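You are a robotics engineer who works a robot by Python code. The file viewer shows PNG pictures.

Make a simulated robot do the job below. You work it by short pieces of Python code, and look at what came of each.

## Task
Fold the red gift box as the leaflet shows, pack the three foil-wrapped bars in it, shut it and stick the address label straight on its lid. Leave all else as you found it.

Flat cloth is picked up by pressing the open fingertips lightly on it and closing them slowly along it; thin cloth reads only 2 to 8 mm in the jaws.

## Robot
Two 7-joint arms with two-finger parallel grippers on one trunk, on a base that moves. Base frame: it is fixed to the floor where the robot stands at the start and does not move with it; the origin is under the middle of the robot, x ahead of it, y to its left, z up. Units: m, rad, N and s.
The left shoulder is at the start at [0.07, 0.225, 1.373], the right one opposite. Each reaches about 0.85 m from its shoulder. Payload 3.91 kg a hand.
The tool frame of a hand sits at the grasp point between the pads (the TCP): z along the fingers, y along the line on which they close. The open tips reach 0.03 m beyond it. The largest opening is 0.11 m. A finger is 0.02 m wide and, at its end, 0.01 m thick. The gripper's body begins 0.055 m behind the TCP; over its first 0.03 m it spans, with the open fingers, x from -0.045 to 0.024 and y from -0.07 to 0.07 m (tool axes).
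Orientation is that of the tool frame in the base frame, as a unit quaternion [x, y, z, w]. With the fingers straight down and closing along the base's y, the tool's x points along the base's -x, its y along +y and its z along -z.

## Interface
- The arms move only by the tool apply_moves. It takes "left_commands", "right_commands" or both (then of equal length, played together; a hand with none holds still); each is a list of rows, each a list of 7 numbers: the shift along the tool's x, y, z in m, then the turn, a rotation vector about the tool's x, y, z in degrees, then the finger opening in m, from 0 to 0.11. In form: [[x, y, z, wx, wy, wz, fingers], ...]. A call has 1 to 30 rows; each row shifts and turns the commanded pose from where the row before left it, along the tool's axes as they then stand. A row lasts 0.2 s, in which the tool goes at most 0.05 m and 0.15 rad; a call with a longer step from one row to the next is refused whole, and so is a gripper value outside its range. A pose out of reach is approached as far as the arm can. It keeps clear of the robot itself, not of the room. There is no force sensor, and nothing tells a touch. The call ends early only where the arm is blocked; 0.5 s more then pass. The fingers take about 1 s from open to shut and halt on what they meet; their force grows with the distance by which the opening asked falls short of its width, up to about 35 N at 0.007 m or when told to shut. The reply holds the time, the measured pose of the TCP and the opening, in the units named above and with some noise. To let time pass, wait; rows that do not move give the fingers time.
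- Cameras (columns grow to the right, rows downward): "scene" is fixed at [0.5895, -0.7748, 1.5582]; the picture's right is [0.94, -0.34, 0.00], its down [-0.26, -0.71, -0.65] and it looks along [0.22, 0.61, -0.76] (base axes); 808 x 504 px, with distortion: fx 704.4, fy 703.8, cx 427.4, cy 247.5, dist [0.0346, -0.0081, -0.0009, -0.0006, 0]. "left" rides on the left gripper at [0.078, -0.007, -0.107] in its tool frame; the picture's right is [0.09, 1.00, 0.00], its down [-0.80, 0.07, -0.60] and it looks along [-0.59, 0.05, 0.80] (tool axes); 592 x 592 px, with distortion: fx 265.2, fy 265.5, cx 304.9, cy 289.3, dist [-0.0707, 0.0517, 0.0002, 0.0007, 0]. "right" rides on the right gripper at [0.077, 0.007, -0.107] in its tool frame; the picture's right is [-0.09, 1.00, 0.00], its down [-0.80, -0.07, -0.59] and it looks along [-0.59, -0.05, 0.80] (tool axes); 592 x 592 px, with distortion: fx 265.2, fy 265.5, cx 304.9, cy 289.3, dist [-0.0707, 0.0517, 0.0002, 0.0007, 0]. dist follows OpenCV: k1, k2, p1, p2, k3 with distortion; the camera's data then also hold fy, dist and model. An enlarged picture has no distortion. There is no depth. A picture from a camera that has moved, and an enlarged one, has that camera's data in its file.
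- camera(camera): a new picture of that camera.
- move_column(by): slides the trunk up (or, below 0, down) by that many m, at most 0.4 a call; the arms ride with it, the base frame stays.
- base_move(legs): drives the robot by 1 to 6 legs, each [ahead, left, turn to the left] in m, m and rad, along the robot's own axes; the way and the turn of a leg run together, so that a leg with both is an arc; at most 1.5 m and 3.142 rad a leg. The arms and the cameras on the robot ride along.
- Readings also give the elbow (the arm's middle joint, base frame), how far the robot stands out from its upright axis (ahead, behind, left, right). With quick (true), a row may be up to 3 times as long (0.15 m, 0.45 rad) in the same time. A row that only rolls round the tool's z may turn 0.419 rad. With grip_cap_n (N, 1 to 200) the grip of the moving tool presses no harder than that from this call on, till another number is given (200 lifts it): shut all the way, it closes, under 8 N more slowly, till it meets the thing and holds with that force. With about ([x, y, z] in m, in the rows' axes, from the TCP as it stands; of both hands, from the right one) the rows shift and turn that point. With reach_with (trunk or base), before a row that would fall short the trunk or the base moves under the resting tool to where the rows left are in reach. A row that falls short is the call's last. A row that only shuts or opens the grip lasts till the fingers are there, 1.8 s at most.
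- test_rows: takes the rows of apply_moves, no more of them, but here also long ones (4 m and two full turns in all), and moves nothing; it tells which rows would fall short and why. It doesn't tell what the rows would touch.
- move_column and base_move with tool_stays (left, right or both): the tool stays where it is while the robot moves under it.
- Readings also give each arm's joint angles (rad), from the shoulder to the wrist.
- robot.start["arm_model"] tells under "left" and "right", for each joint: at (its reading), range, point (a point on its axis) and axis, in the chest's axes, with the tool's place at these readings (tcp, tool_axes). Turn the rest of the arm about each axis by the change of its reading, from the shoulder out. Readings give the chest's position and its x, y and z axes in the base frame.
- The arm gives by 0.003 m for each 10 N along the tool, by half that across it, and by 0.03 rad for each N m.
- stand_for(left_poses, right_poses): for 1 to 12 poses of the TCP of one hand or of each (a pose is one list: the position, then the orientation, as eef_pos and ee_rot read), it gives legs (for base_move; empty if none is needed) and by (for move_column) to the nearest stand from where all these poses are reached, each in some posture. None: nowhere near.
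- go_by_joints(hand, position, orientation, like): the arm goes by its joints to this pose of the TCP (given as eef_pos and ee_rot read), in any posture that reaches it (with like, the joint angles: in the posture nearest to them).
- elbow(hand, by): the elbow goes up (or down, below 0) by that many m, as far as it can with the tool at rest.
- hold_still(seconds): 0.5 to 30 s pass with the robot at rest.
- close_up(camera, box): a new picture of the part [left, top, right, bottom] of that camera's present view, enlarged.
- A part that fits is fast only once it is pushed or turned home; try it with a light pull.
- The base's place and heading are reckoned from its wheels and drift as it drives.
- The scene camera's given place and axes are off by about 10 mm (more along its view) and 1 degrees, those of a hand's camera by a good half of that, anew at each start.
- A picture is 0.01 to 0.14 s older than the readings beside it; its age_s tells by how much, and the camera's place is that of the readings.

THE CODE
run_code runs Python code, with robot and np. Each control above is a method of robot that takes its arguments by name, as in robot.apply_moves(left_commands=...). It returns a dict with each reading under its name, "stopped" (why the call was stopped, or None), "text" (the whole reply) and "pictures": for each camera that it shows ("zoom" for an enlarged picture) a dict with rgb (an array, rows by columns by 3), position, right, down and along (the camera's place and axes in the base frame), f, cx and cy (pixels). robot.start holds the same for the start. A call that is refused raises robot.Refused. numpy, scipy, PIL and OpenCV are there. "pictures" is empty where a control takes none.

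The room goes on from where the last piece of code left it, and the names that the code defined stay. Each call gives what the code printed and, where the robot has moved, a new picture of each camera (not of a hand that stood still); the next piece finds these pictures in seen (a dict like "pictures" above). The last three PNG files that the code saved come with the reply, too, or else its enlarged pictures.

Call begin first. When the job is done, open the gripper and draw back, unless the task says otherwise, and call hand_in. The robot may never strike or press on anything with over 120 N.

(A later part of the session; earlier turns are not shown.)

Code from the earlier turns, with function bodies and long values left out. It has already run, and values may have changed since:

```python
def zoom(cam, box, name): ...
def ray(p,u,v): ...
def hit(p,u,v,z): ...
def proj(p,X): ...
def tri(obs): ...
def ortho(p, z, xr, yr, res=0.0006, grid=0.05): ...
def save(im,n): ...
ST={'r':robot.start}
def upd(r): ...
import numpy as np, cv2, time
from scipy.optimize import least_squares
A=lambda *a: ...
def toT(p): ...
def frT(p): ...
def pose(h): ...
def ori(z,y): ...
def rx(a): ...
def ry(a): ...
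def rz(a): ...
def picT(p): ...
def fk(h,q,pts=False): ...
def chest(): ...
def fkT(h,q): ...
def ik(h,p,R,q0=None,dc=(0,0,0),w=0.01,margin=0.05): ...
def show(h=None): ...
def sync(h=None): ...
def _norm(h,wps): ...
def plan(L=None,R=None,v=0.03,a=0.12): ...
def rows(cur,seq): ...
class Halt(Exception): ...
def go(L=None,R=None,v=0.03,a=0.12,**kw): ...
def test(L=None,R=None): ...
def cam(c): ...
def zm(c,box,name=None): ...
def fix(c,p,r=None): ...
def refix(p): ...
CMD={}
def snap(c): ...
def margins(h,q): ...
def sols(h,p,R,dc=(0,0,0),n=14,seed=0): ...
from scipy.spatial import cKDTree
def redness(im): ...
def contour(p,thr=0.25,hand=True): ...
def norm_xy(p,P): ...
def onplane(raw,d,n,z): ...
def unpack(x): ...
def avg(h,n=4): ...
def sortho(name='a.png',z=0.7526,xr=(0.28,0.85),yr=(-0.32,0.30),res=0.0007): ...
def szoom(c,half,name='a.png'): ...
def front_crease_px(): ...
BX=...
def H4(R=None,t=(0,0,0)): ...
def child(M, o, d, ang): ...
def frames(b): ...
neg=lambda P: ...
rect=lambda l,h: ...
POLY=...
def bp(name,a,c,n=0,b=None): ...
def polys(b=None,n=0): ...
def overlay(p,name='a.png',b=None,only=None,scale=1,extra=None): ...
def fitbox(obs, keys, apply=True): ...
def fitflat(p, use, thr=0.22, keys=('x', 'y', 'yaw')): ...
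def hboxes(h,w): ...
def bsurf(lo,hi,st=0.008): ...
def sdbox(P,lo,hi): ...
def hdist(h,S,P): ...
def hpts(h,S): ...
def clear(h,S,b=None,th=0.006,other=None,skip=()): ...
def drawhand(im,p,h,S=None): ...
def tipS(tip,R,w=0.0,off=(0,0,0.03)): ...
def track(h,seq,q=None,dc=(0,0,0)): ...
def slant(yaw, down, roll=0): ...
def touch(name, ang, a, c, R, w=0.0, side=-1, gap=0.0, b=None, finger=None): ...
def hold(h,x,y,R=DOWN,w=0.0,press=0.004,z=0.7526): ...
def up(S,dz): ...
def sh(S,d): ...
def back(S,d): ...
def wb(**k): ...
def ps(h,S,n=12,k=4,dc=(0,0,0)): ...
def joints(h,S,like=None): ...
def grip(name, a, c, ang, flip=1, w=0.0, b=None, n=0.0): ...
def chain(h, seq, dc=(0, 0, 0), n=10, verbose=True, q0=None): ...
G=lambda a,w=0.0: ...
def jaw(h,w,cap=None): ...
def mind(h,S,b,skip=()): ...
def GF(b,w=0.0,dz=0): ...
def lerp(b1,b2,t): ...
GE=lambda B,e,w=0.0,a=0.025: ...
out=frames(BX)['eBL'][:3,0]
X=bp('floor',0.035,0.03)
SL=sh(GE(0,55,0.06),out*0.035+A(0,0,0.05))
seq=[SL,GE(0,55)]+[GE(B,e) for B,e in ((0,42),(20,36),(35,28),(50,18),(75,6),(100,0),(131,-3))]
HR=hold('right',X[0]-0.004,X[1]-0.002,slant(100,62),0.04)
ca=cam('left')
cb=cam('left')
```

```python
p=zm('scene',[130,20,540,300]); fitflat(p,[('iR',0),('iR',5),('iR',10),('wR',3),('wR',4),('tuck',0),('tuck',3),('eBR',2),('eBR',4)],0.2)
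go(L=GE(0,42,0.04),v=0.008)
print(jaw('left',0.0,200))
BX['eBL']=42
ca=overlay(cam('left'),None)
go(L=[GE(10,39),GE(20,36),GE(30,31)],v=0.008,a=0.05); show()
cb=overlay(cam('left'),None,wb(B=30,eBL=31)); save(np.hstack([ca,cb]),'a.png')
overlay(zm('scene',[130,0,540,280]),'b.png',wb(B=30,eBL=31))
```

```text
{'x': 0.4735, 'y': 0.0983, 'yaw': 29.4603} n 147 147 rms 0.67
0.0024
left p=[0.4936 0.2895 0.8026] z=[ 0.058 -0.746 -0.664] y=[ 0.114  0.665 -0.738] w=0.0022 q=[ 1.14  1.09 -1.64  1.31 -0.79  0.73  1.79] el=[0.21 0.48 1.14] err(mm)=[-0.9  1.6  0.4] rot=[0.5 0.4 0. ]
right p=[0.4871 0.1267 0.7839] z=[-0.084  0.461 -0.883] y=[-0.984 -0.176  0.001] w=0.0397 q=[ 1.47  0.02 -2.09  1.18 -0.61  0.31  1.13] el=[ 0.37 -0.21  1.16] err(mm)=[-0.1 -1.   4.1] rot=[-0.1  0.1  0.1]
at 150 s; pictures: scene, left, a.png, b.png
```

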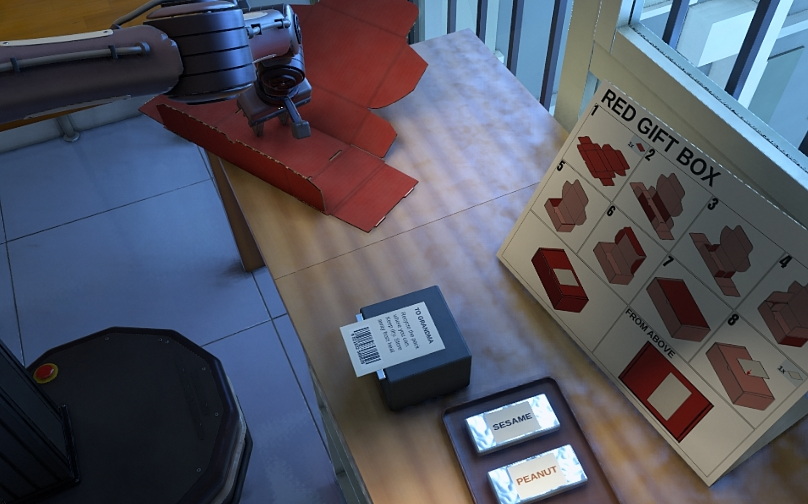

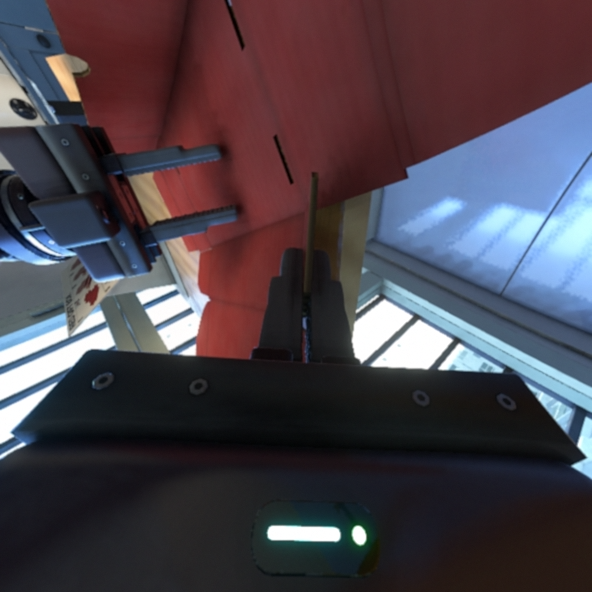

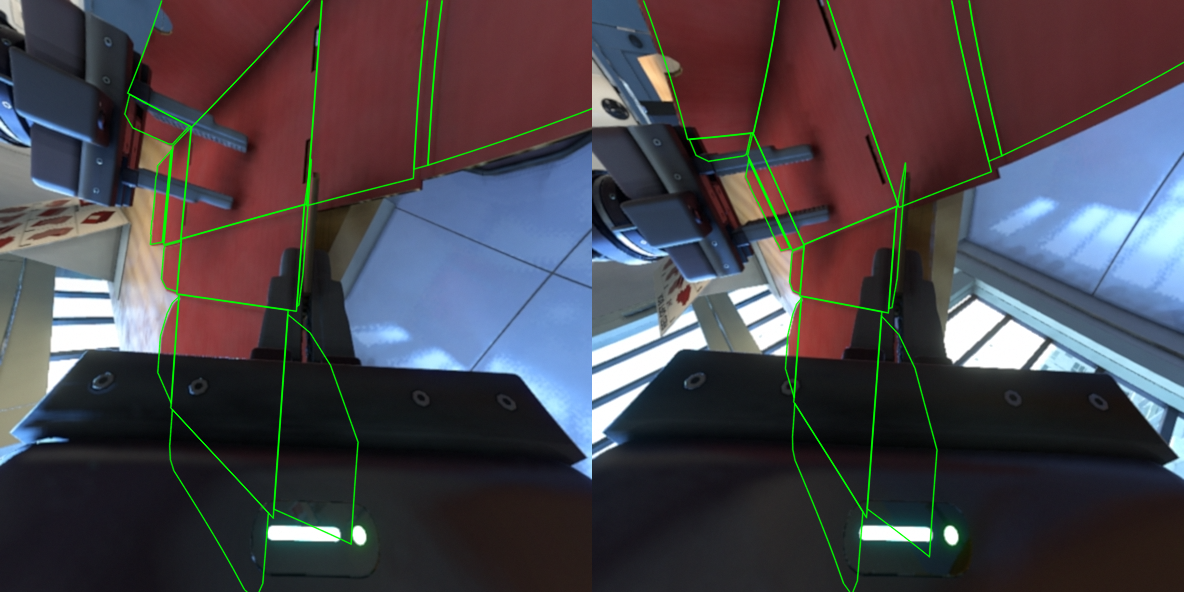

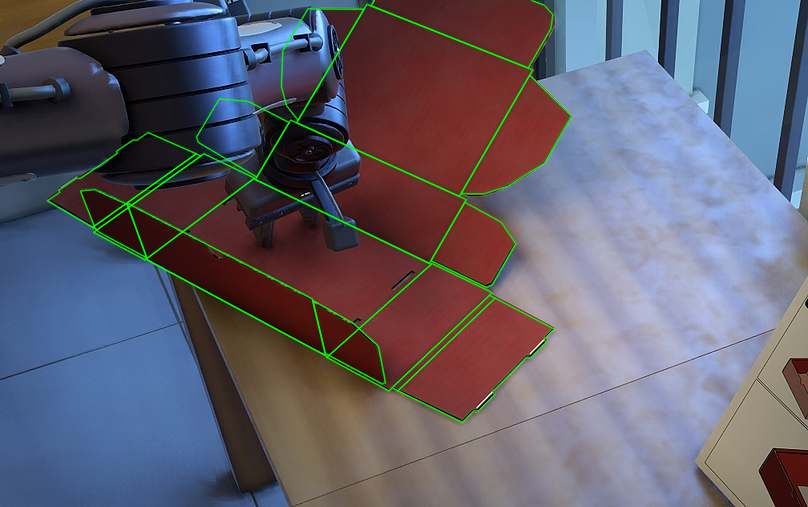

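```python
go(L=[GE(40,25),GE(50,18)],v=0.008,a=0.05)
go(R=[up(HR,0.012),up(back(HR,0.07),0.02),(A(0.44,-0.12,0.90),slant(80,60)),(A(0.40,-0.24,0.92),slant(45,55))]); show('right')
go(L=[GE(62,12),GE(75,6),GE(88,2),GE(100,0)],v=0.008,a=0.06); show('left')
overlay(zm('scene',[100,0,540,280]),'b.png',wb(B=100,eBL=0))
```

```text
right p=[ 0.4008 -0.2412  0.921 ] z=[ 0.406  0.404 -0.819] y=[-0.707  0.707 -0.002] w=0.0397 q=[ 1.85  1.63 -2.1   2.33 -0.79 -0.1   1.39] el=[ 0.07 -0.53  1.19] err(mm)=[ 0.8 -1.2  1. ] rot=[-0.1 -0.1  0. ]
left p=[0.4489 0.2708 0.8072] z=[ 0.482 -0.649 -0.589] y=[0.857 0.488 0.164] w=0.0022 q=[ 0.96  1.43 -1.73  1.84 -0.08  0.3   0.77] el=[0.12 0.52 1.16] err(mm)=[-0.6  0.3 -1.3] rot=[-0.6  0.3  0.1]
at 160 s; pictures: scene, right, left, b.png
```

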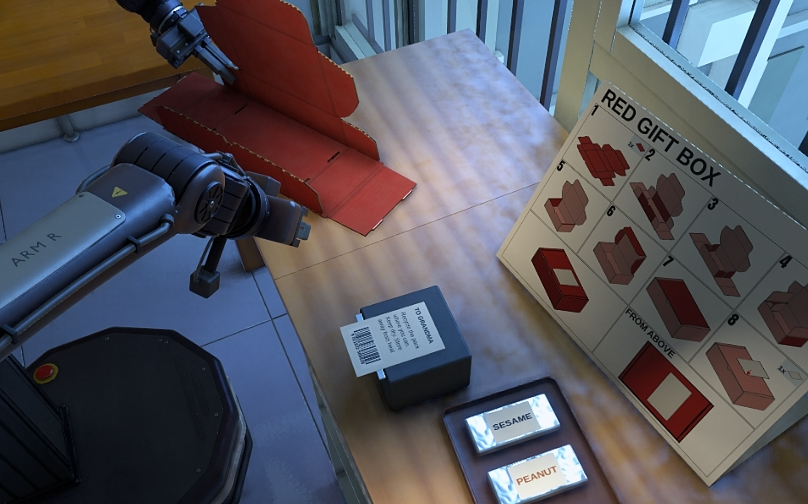

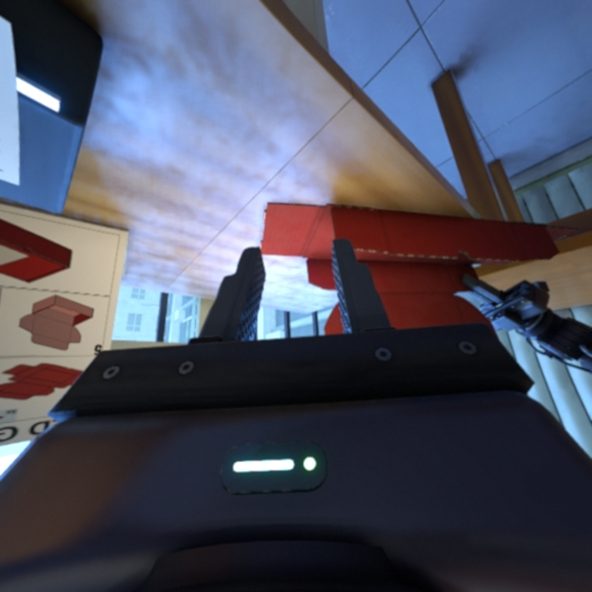

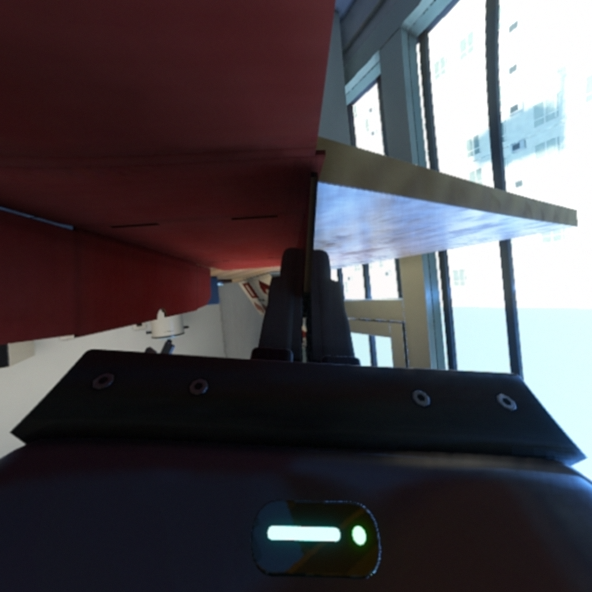

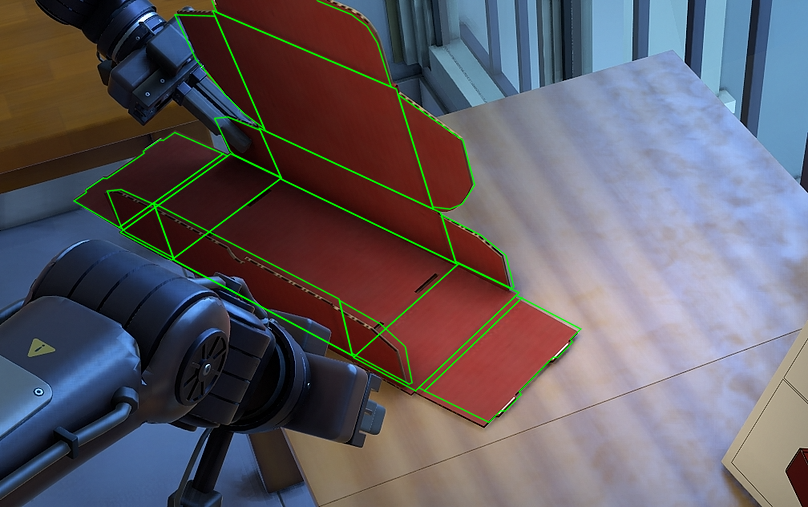

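```python
go(L=[GE(112,-1),GE(122,-2),GE(131,-2)],v=0.008,a=0.06); show('left')
p=zm('scene',[100,0,540,280]); overlay(p,'b.png',wb(B=131,eBL=0)); save(p['rgb'],'a.png')
pr=zm('right',[230,150,592,400]); overlay(pr,'c.png',wb(B=131,eBL=0))
```

```text
left p=[0.4243 0.2581 0.796 ] z=[ 0.718 -0.51  -0.474] y=[0.676 0.347 0.65 ] w=0.0022 q=[ 0.78  1.41 -1.83  1.95  0.42  0.04  0.21] el=[0.11 0.52 1.15] err(mm)=[-1.9  0.8 -0.2] rot=[-0.3  0.3  0.3]
at 162 s; pictures: scene, left, b.png, a.png, c.png
```

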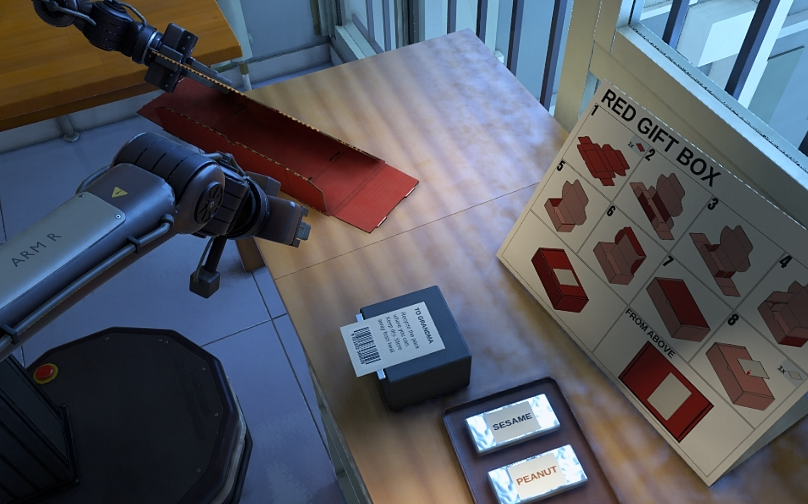

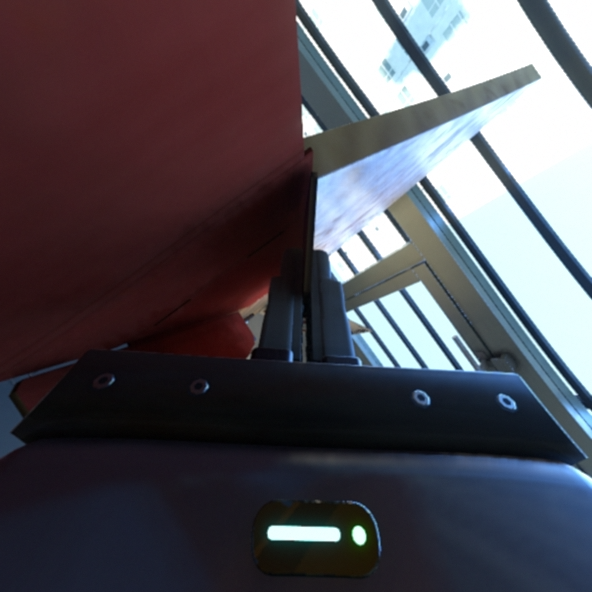

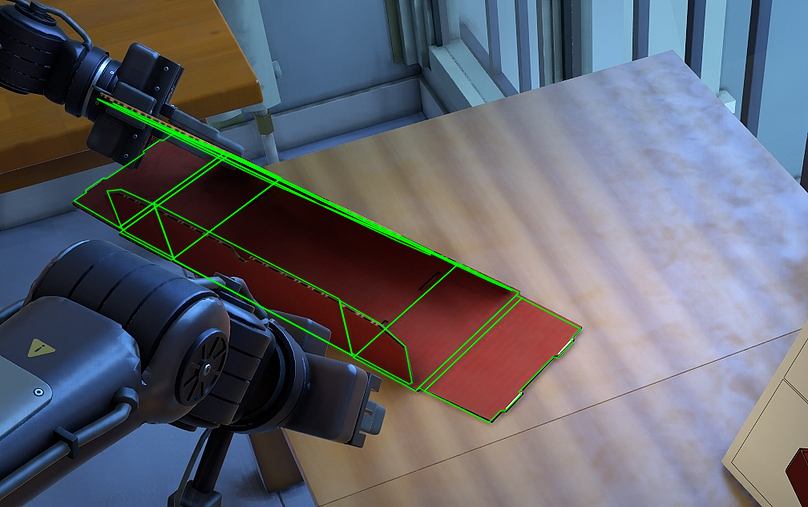

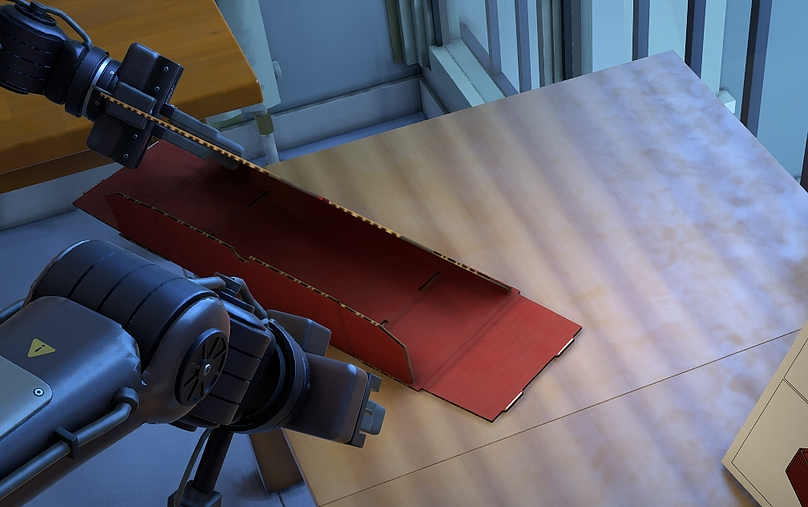

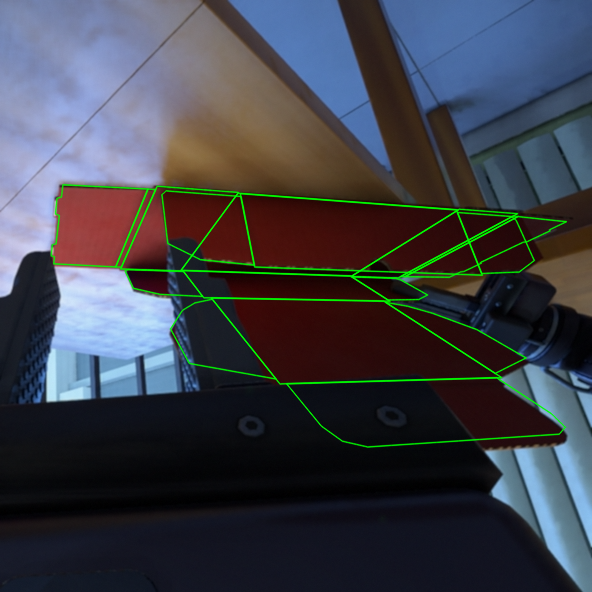

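```python
go(L=[GE(118,-1),GE(104,0),GE(89,0)],v=0.01,a=0.08)
jaw('left',0.04); upd(robot.hold_still(seconds=3))
BX.update(B=88,eBL=0)
p=zm('scene',[100,0,440,250]); overlay(p,'b.png'); save(p['rgb'],'a.png')
```

```text
at 169 s; pictures: scene, left, b.png, a.png
```

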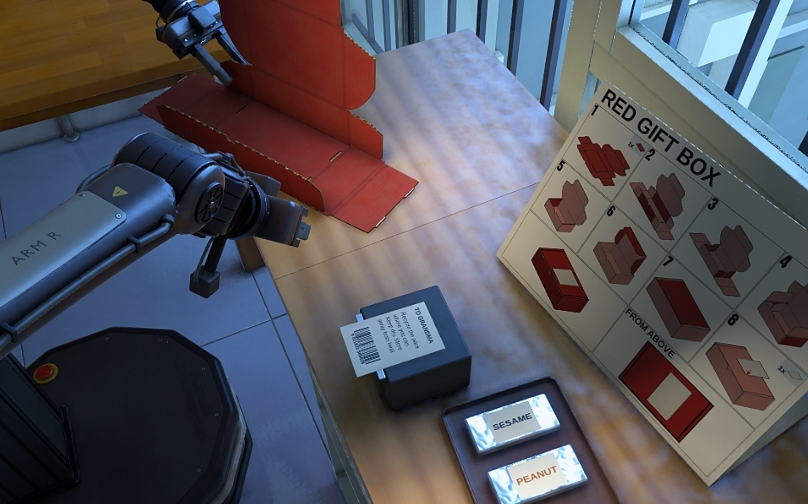

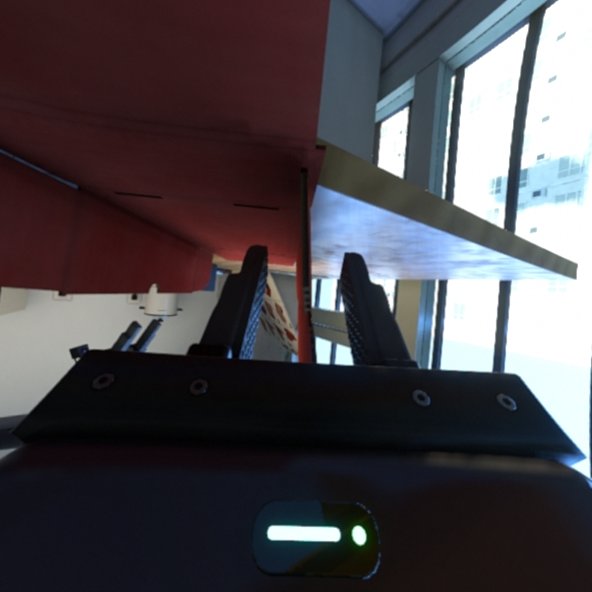

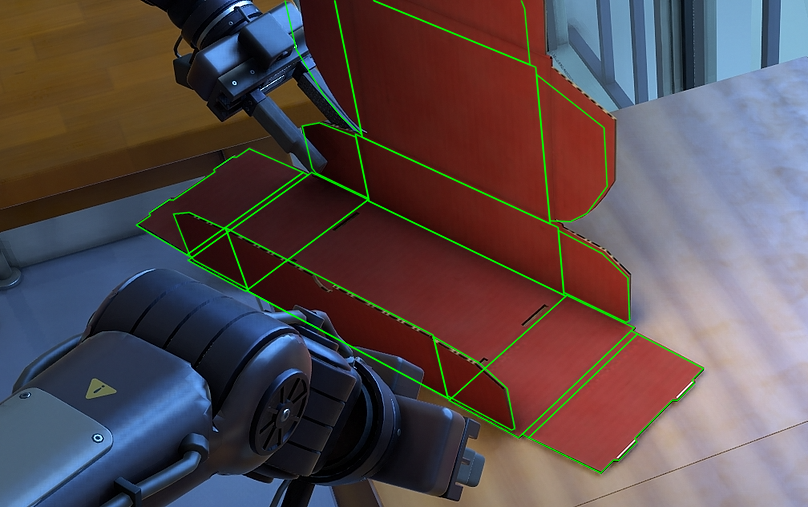

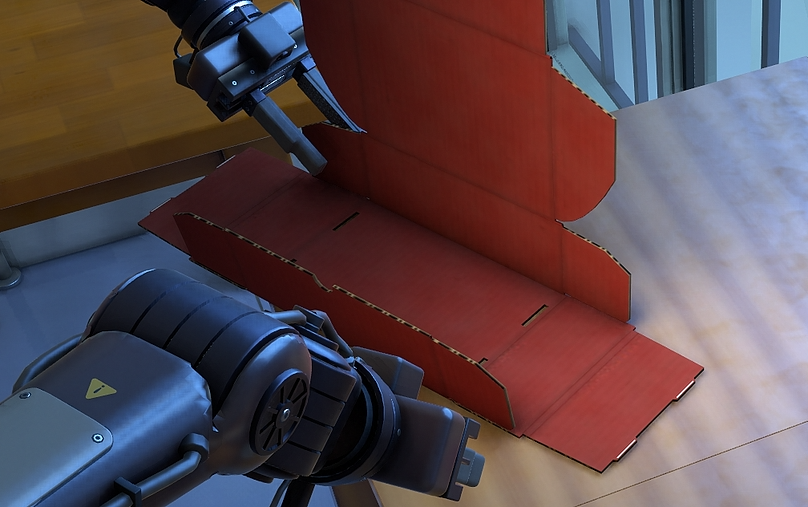

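```python
fitbox([(p,703,368,'iR',0.0685,0.068,0.0013),(p,601,471,'iR',0.0685,-0.068,0.0013),(p,137,224,'iL',0.0685,0.068,0.0013),(p,249,149,'iL',0.0685,-0.068,0.0013),
 (p,551,55,'lid',0.143,-0.1045),(p,616,119,'wR',0.062,0.115),(p,561,222,'B',0.071,-0.1128),(p,631,274,'eBR',0.07,0.052),
 (p,334,288,'F',0.0697,0.011),(p,511,391,'eFR',0.07,-0.052),(p,174,215,'eFL',0.07,0.052)],['x','y','yaw','B','F','lid'])
```

```text
{'x': 0.4741, 'y': 0.0976, 'yaw': 29.6, 'B': 83.9, 'F': 87.5, 'lid': -0.8} res mm [1.5 0.9 1.  1.3 1.7 0.9 2.2 1.  1.8 3.1 1.2]
at 169 s; pictures: none, as the robot has not moved
```

```python
go(L=GE(85,4,0.04),v=0.008); print(jaw('left',0.0))
go(L=[GE(100,0),GE(112,-1),GE(124,-2),GE(135,-3)],v=0.008,a=0.06); upd(robot.hold_still(seconds=1))
go(L=[GE(120,-1),GE(104,0),GE(89,3)],v=0.01,a=0.08)
jaw('left',0.04); upd(robot.hold_still(seconds=3))
BX.update(B=88,eBL=4)
p=zm('scene',[100,0,440,250]); overlay(p,'b.png')
```

```text
0.0019
at 182 s; pictures: scene, b.png
```

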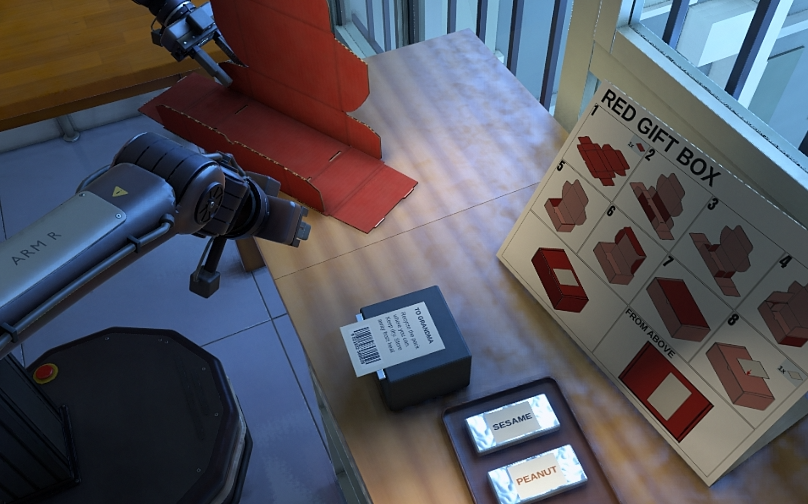

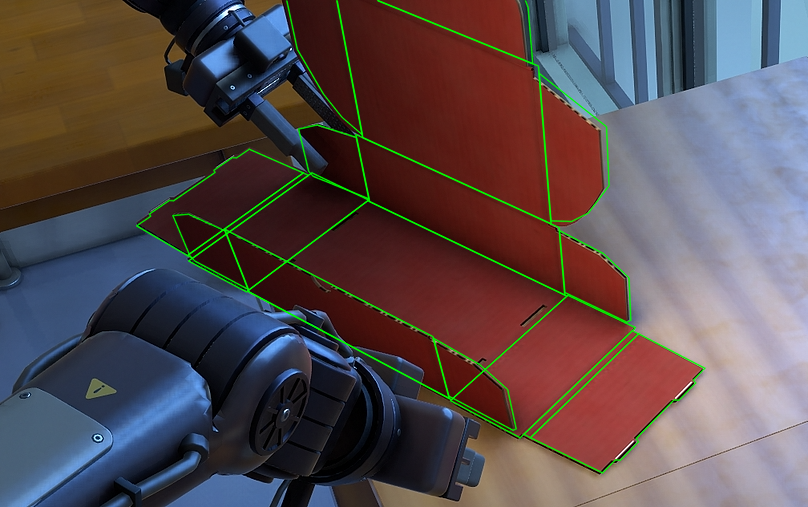

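```python
BX.update(B=89.3,F=88,lid=0,eBL=4)
def earpath(name,heads,angs=(0,20,40,60,80,100,117,132),dn=50,a=0.05,r=0.025):
    c=r if POLY[name][1][1]>0 else -r
    hs=np.interp(angs,[0,132],heads)
    P=[touch(name,e,a,c,slant(BX['yaw']+h,dn)) for e,h in zip(angs,hs)]
    P0=touch(name,angs[0],a,c,P[0][1],gap=0.015)
    return [P0]+P,[angs[0]]+list(angs)
HF=GF(BX,0.0)
PF,aF=earpath('eFL',(-65,-100)); PB,aB=earpath('eBL',(-100,-62))
for s,e in zip(PF,aF): print(e,clear('left',s,wb(eFL=e),th=0.012,other=HF))
for s,e in zip(PB,aB): print(e,clear('left',s,wb(eFL=90,eBL=e),th=0.012,other=HF))
print(clear('left',sh(PB[0],0.06*frames(BX)['floor'][:3,1]),wb(eFL=90),th=0.012))
chain('left',PB+PF,q0=np.array(ST['r']['left_joint angles']))
```

```text
0 []
0 ['tipP-eFL 1']
20 ['tipP-eFL 1']
40 ['tipP-eFL 1']
60 ['tipP-eFL 1']
80 ['tipP-eFL 1']
100 ['tipM-eFL 1']
117 ['tipM-eFL 1']
132 ['tipM-eFL 1']
0 []
0 ['finM-eBL -3']
20 ['tipM-eBL 1']
40 ['tipM-eBL 1']
60 ['tipM-eBL 1']
80 ['tipM-eBL 1', 'body-wL 5']
100 ['finM-eFL 11', 'tipM-eBL 1', 'body-wL -4']
117 ['finM-eFL 5', 'tipP-eBL 1', 'body-wL -4']
132 ['body-F 12', 'finM-eFL 2', 'tipP-eBL 1', 'body-wL -4']
[]
bad 0.0 margin 0.14 [ 1.16  1.26 -1.7   1.56 -0.62  0.44  0.7 ] [ 1.07  1.27 -1.71  1.99 -0.48  0.06  0.87]
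at 182 s; pictures: none, as the robot has not moved
```

```python
def mind(h,S,b,skip=(),other=None):
    o=clear(h,S,b,th=0.03,skip=skip,other=other); 
    return min([(float(s.split()[-1]),s) for s in o]+[(30,'')])
for eF in (0,90):
  for dn in (32,40):
    for hd in (-90,-80,-68):
        print(eF,dn,hd,[mind('left',touch('eBL',e,0.05,-0.032,slant(BX['yaw']+hd,dn)),wb(eFL=eF,eBL=e),skip=('eBL',))[1] for e in (60,100,132)])
```

```text
0 32 -90 ['cam-table2 22', 'body-wL 3', 'body-wL -13']
0 32 -80 ['tipP-sL 23', 'cam-iL 8', 'body-wL -8']
0 32 -68 ['tipP-sL 23', 'body-eFL 0', 'body-wL -0']
0 40 -90 ['body-wL 20', 'body-wL -7', 'body-wL -16']
0 40 -80 ['tipM-sL 23', 'body-wL -2', 'body-wL -14']
0 40 -68 ['tipM-sL 23', 'body-eFL 6', 'body-wL -4']
90 32 -90 ['cam-table2 22', 'body-wL 3', 'body-wL -13']
90 32 -80 ['tipP-sL 23', 'cam-iL 8', 'body-wL -8']
90 32 -68 ['tipP-sL 23', 'cam-iL 8', 'body-wL -0']
90 40 -90 ['body-wL 20', 'body-wL -7', 'body-wL -16']
90 40 -80 ['tipM-sL 23', 'body-wL -2', 'body-wL -14']
90 40 -68 ['tipM-sL 23', 'body-wL 11', 'body-wL -4']
at 182 s; pictures: none, as the robot has not moved
```

```python
_s=open('lib5.py').read().replace("'body':([-0.045,-0.07,-0.085],[0.024,0.07,-0.055]),'body2':([-0.05,-0.06,-0.125],[0.03,0.06,-0.085])","'body':([-0.024,-0.07,-0.118],[0.024,0.07,-0.055]),'bump':([-0.048,-0.024,-0.125],[-0.02,0.024,-0.062])")
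_s=_s.replace("'printer':(A(0.44,-0.48,0.75),A(0.60,-0.33,0.85)),'table2':(A(-0.5,0.42,0.70),A(0.52,1.2,0.77))","'printer':(A(0.44,-0.47,0.75),A(0.575,-0.345,0.84)),'table2':(A(-0.5,0.415,0.70),A(0.51,1.2,0.752))")
open('lib5.py','w').write(_s); exec(_s)
p=szoom(pose('right')[0]+A(-0.03,-0.03,0.05),0.10,None); save(np.vstack([p['rgb'],drawhand(p['rgb'].copy(),p,'right')]),'a.png')
for roll in (0,90,-90):
  for dn,hd in ((38,-90),(40,-72)):
    print(roll,dn,hd,np.round(slant(hd,dn,roll).as_matrix()[:,0],2),[mind('left',touch('eBL',e,0.052,-0.03,slant(BX['yaw']+hd,dn,roll)),wb(eFL=90,eBL=e),skip=('eBL',))[1] for e in (0,30,60,100,132)])
```

```text
0 38 -90 [-0.    0.62 -0.79] ['tipM-sL 21', 'tipM-sL 21', 'tipP-sL 21', 'body-wL 15', 'body-wL -6']
0 40 -72 [-0.2   0.61 -0.77] ['tipM-sL 21', 'tipM-sL 21', 'tipM-sL 22', 'finM-eFL 10', 'body-wL 4']
90 38 -90 [ 1.  0. -0.] ['body-wL 21', 'body-wL 20', 'body-wL 16', 'tipM-eFL 15', 'wrist-wL 14']
90 40 -72 [ 0.95  0.31 -0.  ] ['body-wL 14', 'tipM-sL 21', 'tipM-sL 22', 'tipM-eFL 13', 'finM-eFL 12']
-90 38 -90 [-1. -0. -0.] ['body-wL 21', 'body-wL 20', 'body-wL 16', 'tipP-eFL 15', 'bump-wL -1']
-90 40 -72 [-0.95 -0.31 -0.  ] ['body-wL 14', 'tipP-sL 21', 'tipP-sL 22', 'tipP-eFL 13', 'finP-eFL 12']
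at 182 s; pictures: a.png
```

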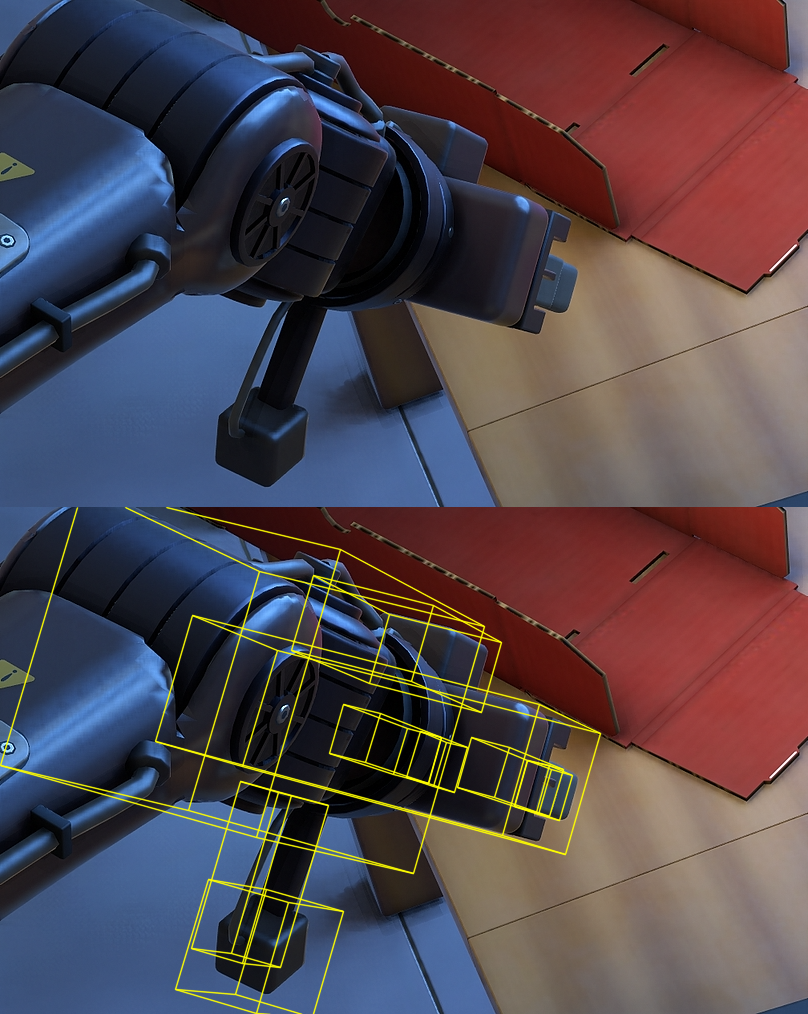

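```python
def earpath(name,heads,angs=(0,20,40,60,80,100,117,132),dn=40,a=0.052,r=0.028,roll=0):
    c=r if POLY[name][1][1]>0 else -r
    hs=np.interp(angs,[0,132],heads)
    P=[touch(name,e,a,c,slant(BX['yaw']+h,dn,roll)) for e,h in zip(angs,hs)]
    P0=touch(name,angs[0],a,c,P[0][1],gap=0.015)
    return [P0]+P,[angs[0]]+list(angs)
PB,aB=earpath('eBL',(-95,-74),roll=-90)
ax=frames(BX)['floor'][:3,:3]; U,V=ax[:,0],ax[:,1]
for s,e in zip(PB,aB): print(e,clear('left',s,wb(eBL=e),th=0.012,other=HF))
pre=sh(PB[0],V*0.06+A(0,0,0.05)); print(clear('left',pre,th=0.02))
print(clear('right',back(GF(BX,0.04),0.07),th=0.02),clear('right',GF(BX,0.04),th=0.02))
go(L=back(CMD['left'],0.09)); go(L=(pre[0],pre[1],0.0))
go(R=[up(back(GF(BX,0.04),0.07),0.01),back(GF(BX,0.04),0.05)]); go(R=GF(BX,0.04),v=0.015); print(jaw('right',0.0,200))
go(L=PB[0],v=0.02); go(L=PB[1:],v=0.01); show('left')
p=zm('scene',[100,0,440,250],'a.png')
go(L=[PB[-3],back(PB[-4],0.03),up(back(PB[-4],0.08),0.02)],v=0.015)
overlay(cam('left'),'b.png',wb(eBL=90))
```

```text
0 []
0 ['tipM-eBL 0']
20 ['tipM-eBL 1']
40 ['tipM-eBL 1']
60 ['tipM-eBL 2']
80 ['tipM-eBL 1']
100 ['tipM-eBL 1']
117 ['tipM-eBL 1']
132 ['tipM-eBL 1']
[]
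[] ['tipM-F 19']
0.0027
left p=[0.4399 0.2026 0.7996] z=[ 0.545 -0.533 -0.647] y=[-0.459  0.457 -0.762] w=0.0000 q=[ 0.78  1.34 -1.58  2.01 -0.06 -0.11  2.62] el=[0.13 0.51 1.14] err(mm)=[ 0.7 -0.1  0.5] rot=[ 0.4  0.1 -0.2]
at 201 s; pictures: scene, right, left, a.png, b.png
```

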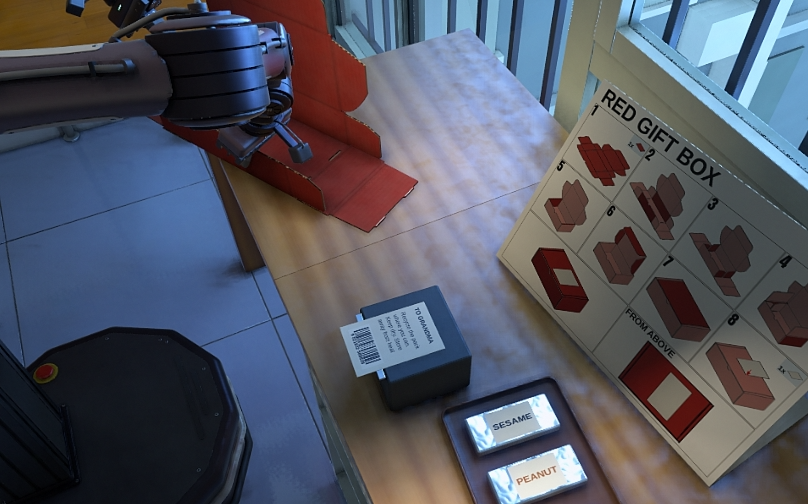

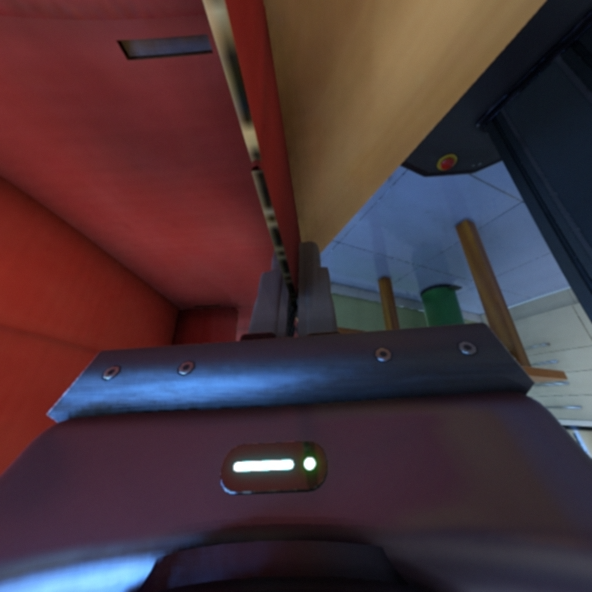

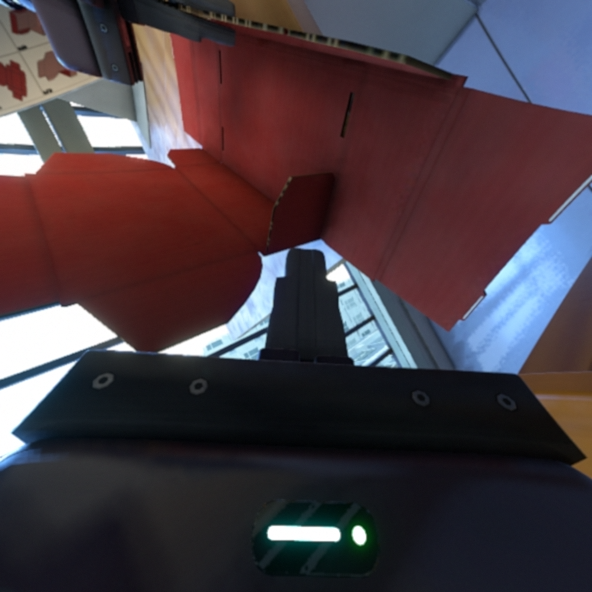

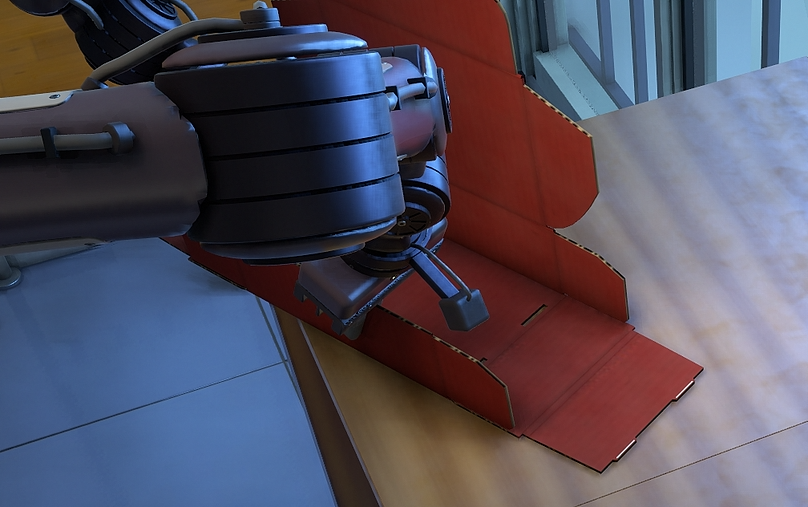

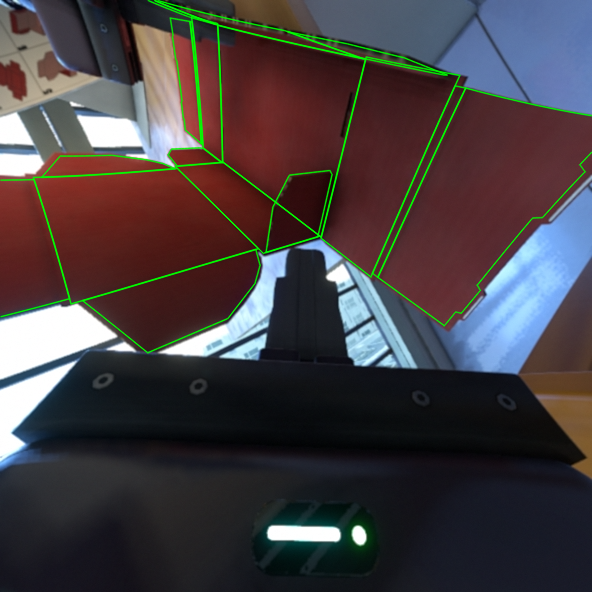

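```python
BX['eBL']=89
PF,aF=earpath('eFL',(-80,-100),roll=-90,dn=45)
for s,e in zip(PF,aF): print(e,clear('left',s,wb(eFL=e),th=0.012,other=HF))
pre=up(PF[0],0.075); print(clear('left',pre,th=0.02))
go(L=[up(CMD['left'],0.01),pre]); go(L=PF[0],v=0.02); go(L=PF[1:],v=0.01); show('left')
go(L=[PF[-3],back(PF[-4],0.03),up(back(PF[-4],0.08),0.02)],v=0.015)
BX['eFL']=90
overlay(cam('left'),'b.png')
```

```text
0 []
0 ['tipM-eFL 0']
20 ['tipM-eFL 1']
40 ['tipM-eFL 1']
60 ['tipM-eFL 2']
80 ['tipM-eFL 1']
100 ['tipM-eFL 1']
117 ['tipM-eFL 1']
132 ['tipM-eFL 2']
[]
left p=[0.3998 0.1798 0.8029] z=[ 0.238 -0.666 -0.707] y=[-0.238  0.666 -0.707] w=0.0000 q=[ 0.97  1.31 -1.66  1.98 -0.4   0.13  2.39] el=[0.15 0.51 1.15] err(mm)=[0.2 0.1 0.8] rot=[0.  0.  0.1]
at 211 s; pictures: scene, left, b.png
```

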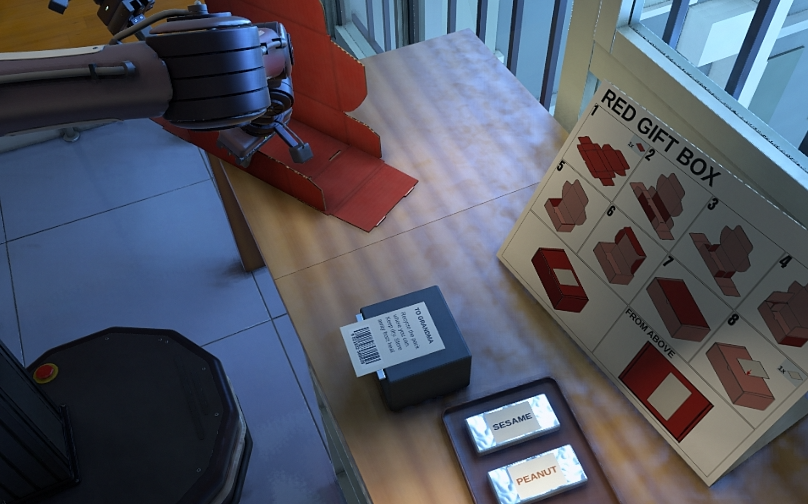

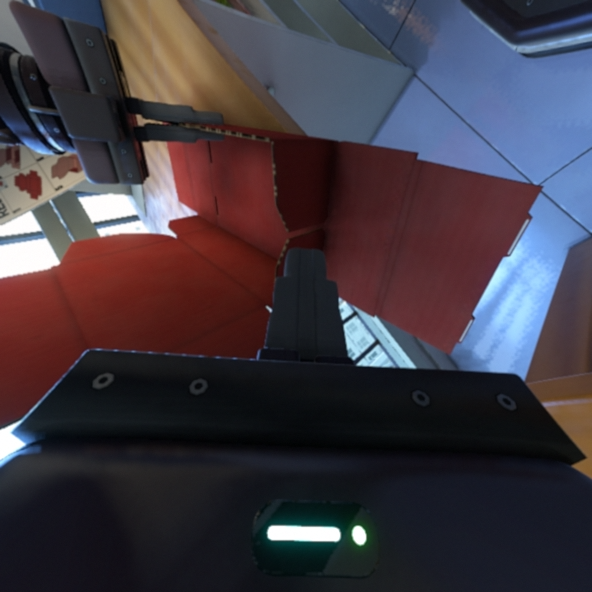

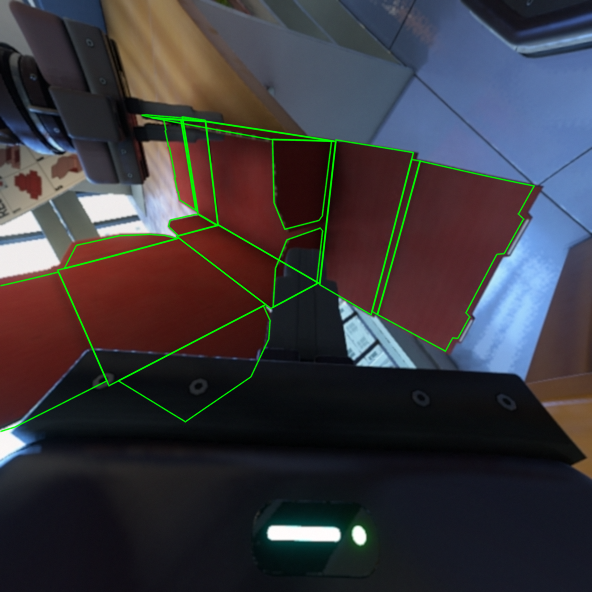

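```python
go(L=(A(0.36,0.30,0.92),slant(-45,50,-45)))
b1=wb(x=0.47,y=0.025,yaw=-20)
mv=[GF(lerp(BX,b1,t),dz=0.002) for t in np.linspace(0,1,7)]+[GF(b1)]
for t in (0.3,0.6,1): print(clear('left',CMD['left'],lerp(BX,b1,t),th=0.03))
go(R=mv,v=0.015,a=0.08); jaw('right',0.04); BX.update(b1)
go(R=[back(GF(BX,0.04),0.07),(A(0.36,-0.24,0.90),slant(50,50,45),0.0)]); show()
p=zm('scene',[150,20,520,330]); overlay(p)
```

```text
[]
[]
[]
left p=[0.3599 0.2984 0.9211] z=[ 0.451 -0.455 -0.768] y=[ 0.12   0.883 -0.453] w=0.0000 q=[ 1.01  1.94 -1.44  2.37 -0.51  0.13  1.98] el=[-0.    0.51  1.25] err(mm)=[-0.1 -1.6  1.1] rot=[ 0.1  0.1 -0.2]
right p=[ 0.3591 -0.2386  0.9033] z=[ 0.414  0.499 -0.761] y=[-0.196  0.866  0.461] w=0.0000 q=[ 1.53  1.8  -1.93  2.4  -0.62 -0.03  1.93] el=[ 0.02 -0.52  1.19] err(mm)=[-0.9  1.4  3.3] rot=[ 0.4 -0.1  0.1]
at 220 s; pictures: scene, right, left, a.png
```

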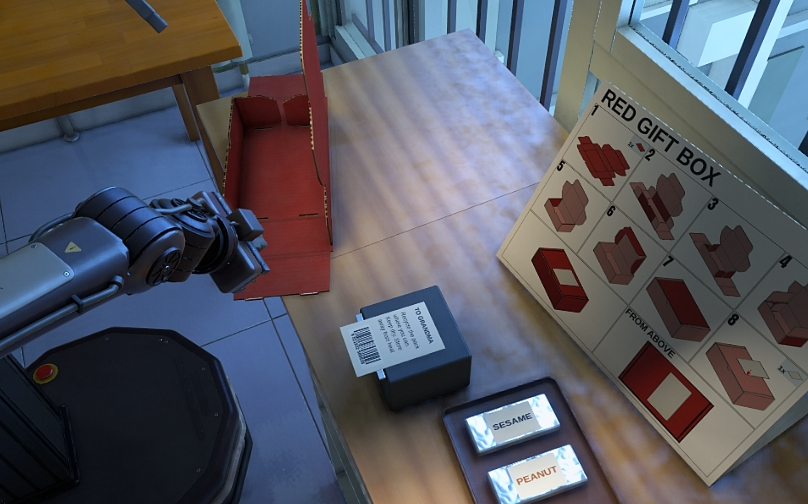

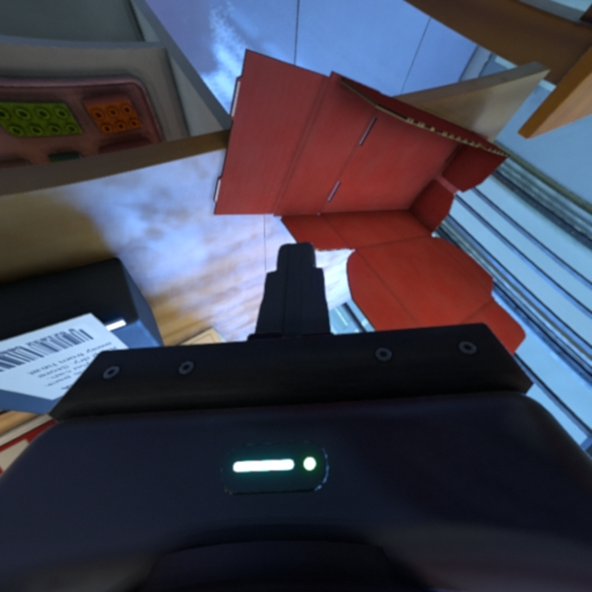

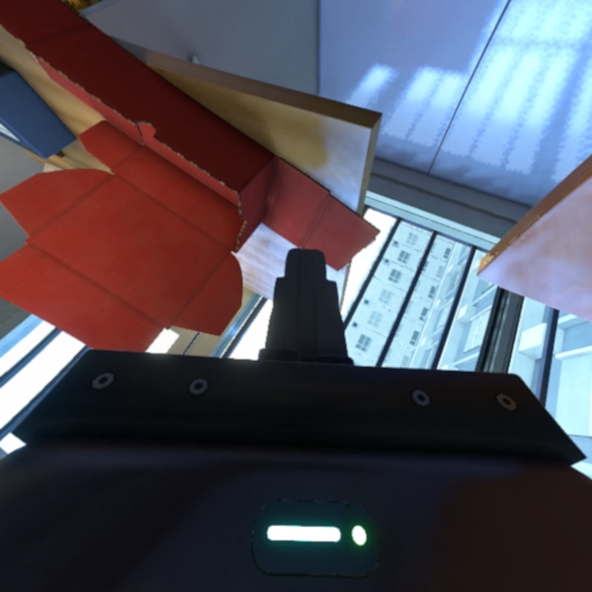

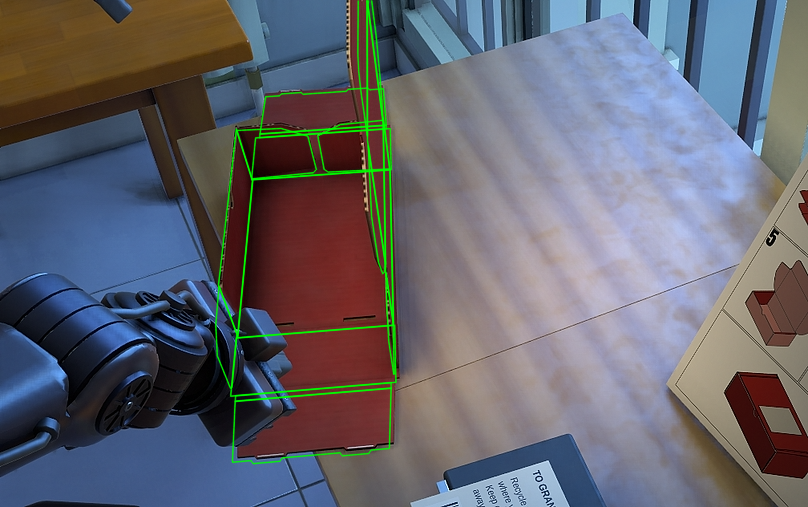

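```python
lib9=r'''
_EP={}
for k,P in POLY.items():
    P=np.array(P); a=[];t=[]
    for i in range(len(P)):
        p0,p1=P[i],P[(i+1)%len(P)]; L=np.linalg.norm(p1-p0); m=int(L/0.005)
        if m<1: continue
        a.append(np.linspace(p0,p1,m+2)[1:-1]); t+=[(p1-p0)/L]*m
    a=np.concatenate(a); _EP[k]=(np.c_[a,np.zeros(len(a)),np.ones(len(a))],np.c_[np.array(t),np.zeros((len(a),2))])
def _edges(b):
    f=frames(b); return np.concatenate([(_EP[k][0]@f[k].T)[:,:3] for k in POLY]),np.concatenate([(_EP[k][1]@f[k].T)[:,:3] for k in POLY])
def fitsil(pics,keys,thr=0.2,apply=True,ths=(0.012,0.008,0.005,0.004,0.003,0.003)):
    b=dict(BX); data=[]
    for p in pics:
        P=contour(p,thr,False)
        if p['cam']!='scene' and p.get('dist') is not None: P=P[P[:,1]<345]
        n=norm_xy(p,P)[:,:2]; data.append((p,n,cKDTree(n),np.array([p['right'],p['down'],p['along']])))
    for th in ths:
        E,Tn=_edges(b); M_=[]
        for p,n,T,M in data:
            c=(E-p['position'])@M.T; ok=(c[:,2]>0.03)&(np.hypot(c[:,0],c[:,1])<1.5*c[:,2]); xy=c[:,:2]/np.maximum(c[:,2:],1e-3)
            c2=(E+Tn*0.001-p['position'])@M.T; t=c2[:,:2]/np.maximum(c2[:,2:],1e-3)-xy; t/=np.linalg.norm(t,axis=1,keepdims=True)+1e-12; N=np.c_[-t[:,1],t[:,0]]
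            cov=lambda q:(q-lo)*sc
            lo=xy[ok].min(0)-0.02; sc=1200/(xy[ok].max(0)-lo+0.02).max(); mk=np.zeros((1210,1210),np.uint8)
            for k,Pk in polys(b).items():
                ck=(Pk-p['position'])@M.T
                if ck[:,2].min()>0.01: cv2.fillPoly(mk,[np.int32(np.round(cov(ck[:,:2]/ck[:,2:])))],1)
            inside=cv2.erode(mk,np.ones((5,5),np.uint8)); ij=np.clip(np.int32(np.round(cov(xy))),0,1209)
            ok&=inside[ij[:,1],ij[:,0]]==0
            d,i=T.query(xy); ok&=d*c[:,2]<th
            idx=np.where(ok)[0]; M_.append((idx,n[i[idx]],N[idx]))
        def f(x):
            bb=dict(b); bb.update(zip(keys,x)); E,_=_edges(bb); out=[]
            for (p,n,T,M),(idx,m,N) in zip(data,M_):
                c=(E[idx]-p['position'])@M.T; out.append(((c[:,:2]/c[:,2:]-m)*N).sum(1)*c[:,2]*1000)
            return np.concatenate(out+[[(xx-BX[k])*(100 if k in 'xyz' else 0.15) for k,xx in zip(keys,x)]])
        s=least_squares(f,[float(b[k]) for k in keys],x_scale=[0.001 if k in 'xyz' else 1 for k in keys],loss='soft_l1'); b.update({k:float(v) for k,v in zip(keys,s.x)})
    print({k:round(b[k],4 if k in 'xyz' else 1) for k in keys},'n',[len(m[0]) for m in M_],'rms',round(np.sqrt(np.mean(s.fun**2)),2))
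    if apply: BX.update(b)
    return b
def look(keys=None,cams=('scene','left','right'),half=0.19,ov=True,**k):
    P=[szoom(A(BX['x'],BX['y'],0.83),half,None) if c=='scene' else cam(c) for c in cams]
    if keys: fitsil(P,keys,**k)
    if ov:
        ims=[overlay(p,None)[:400 if p['cam']!='scene' else 999] for p in P]; H=max(i.shape[0] for i in ims)
        save(np.hstack([np.pad(i,((0,H-i.shape[0]),(0,0),(0,0))) for i in ims]),'a.png')
    return P
'''
exec(lib9); open('lib9.py','w').write(lib9)
P=look(['x','y','yaw','F','B','lid'])
```

```text
{'x': 0.4728, 'y': 0.0285, 'yaw': -19.5, 'F': 88.9, 'B': 91.7, 'lid': -0.8} n [260, 351, 340] rms 1.07
at 220 s; pictures: a.png
```

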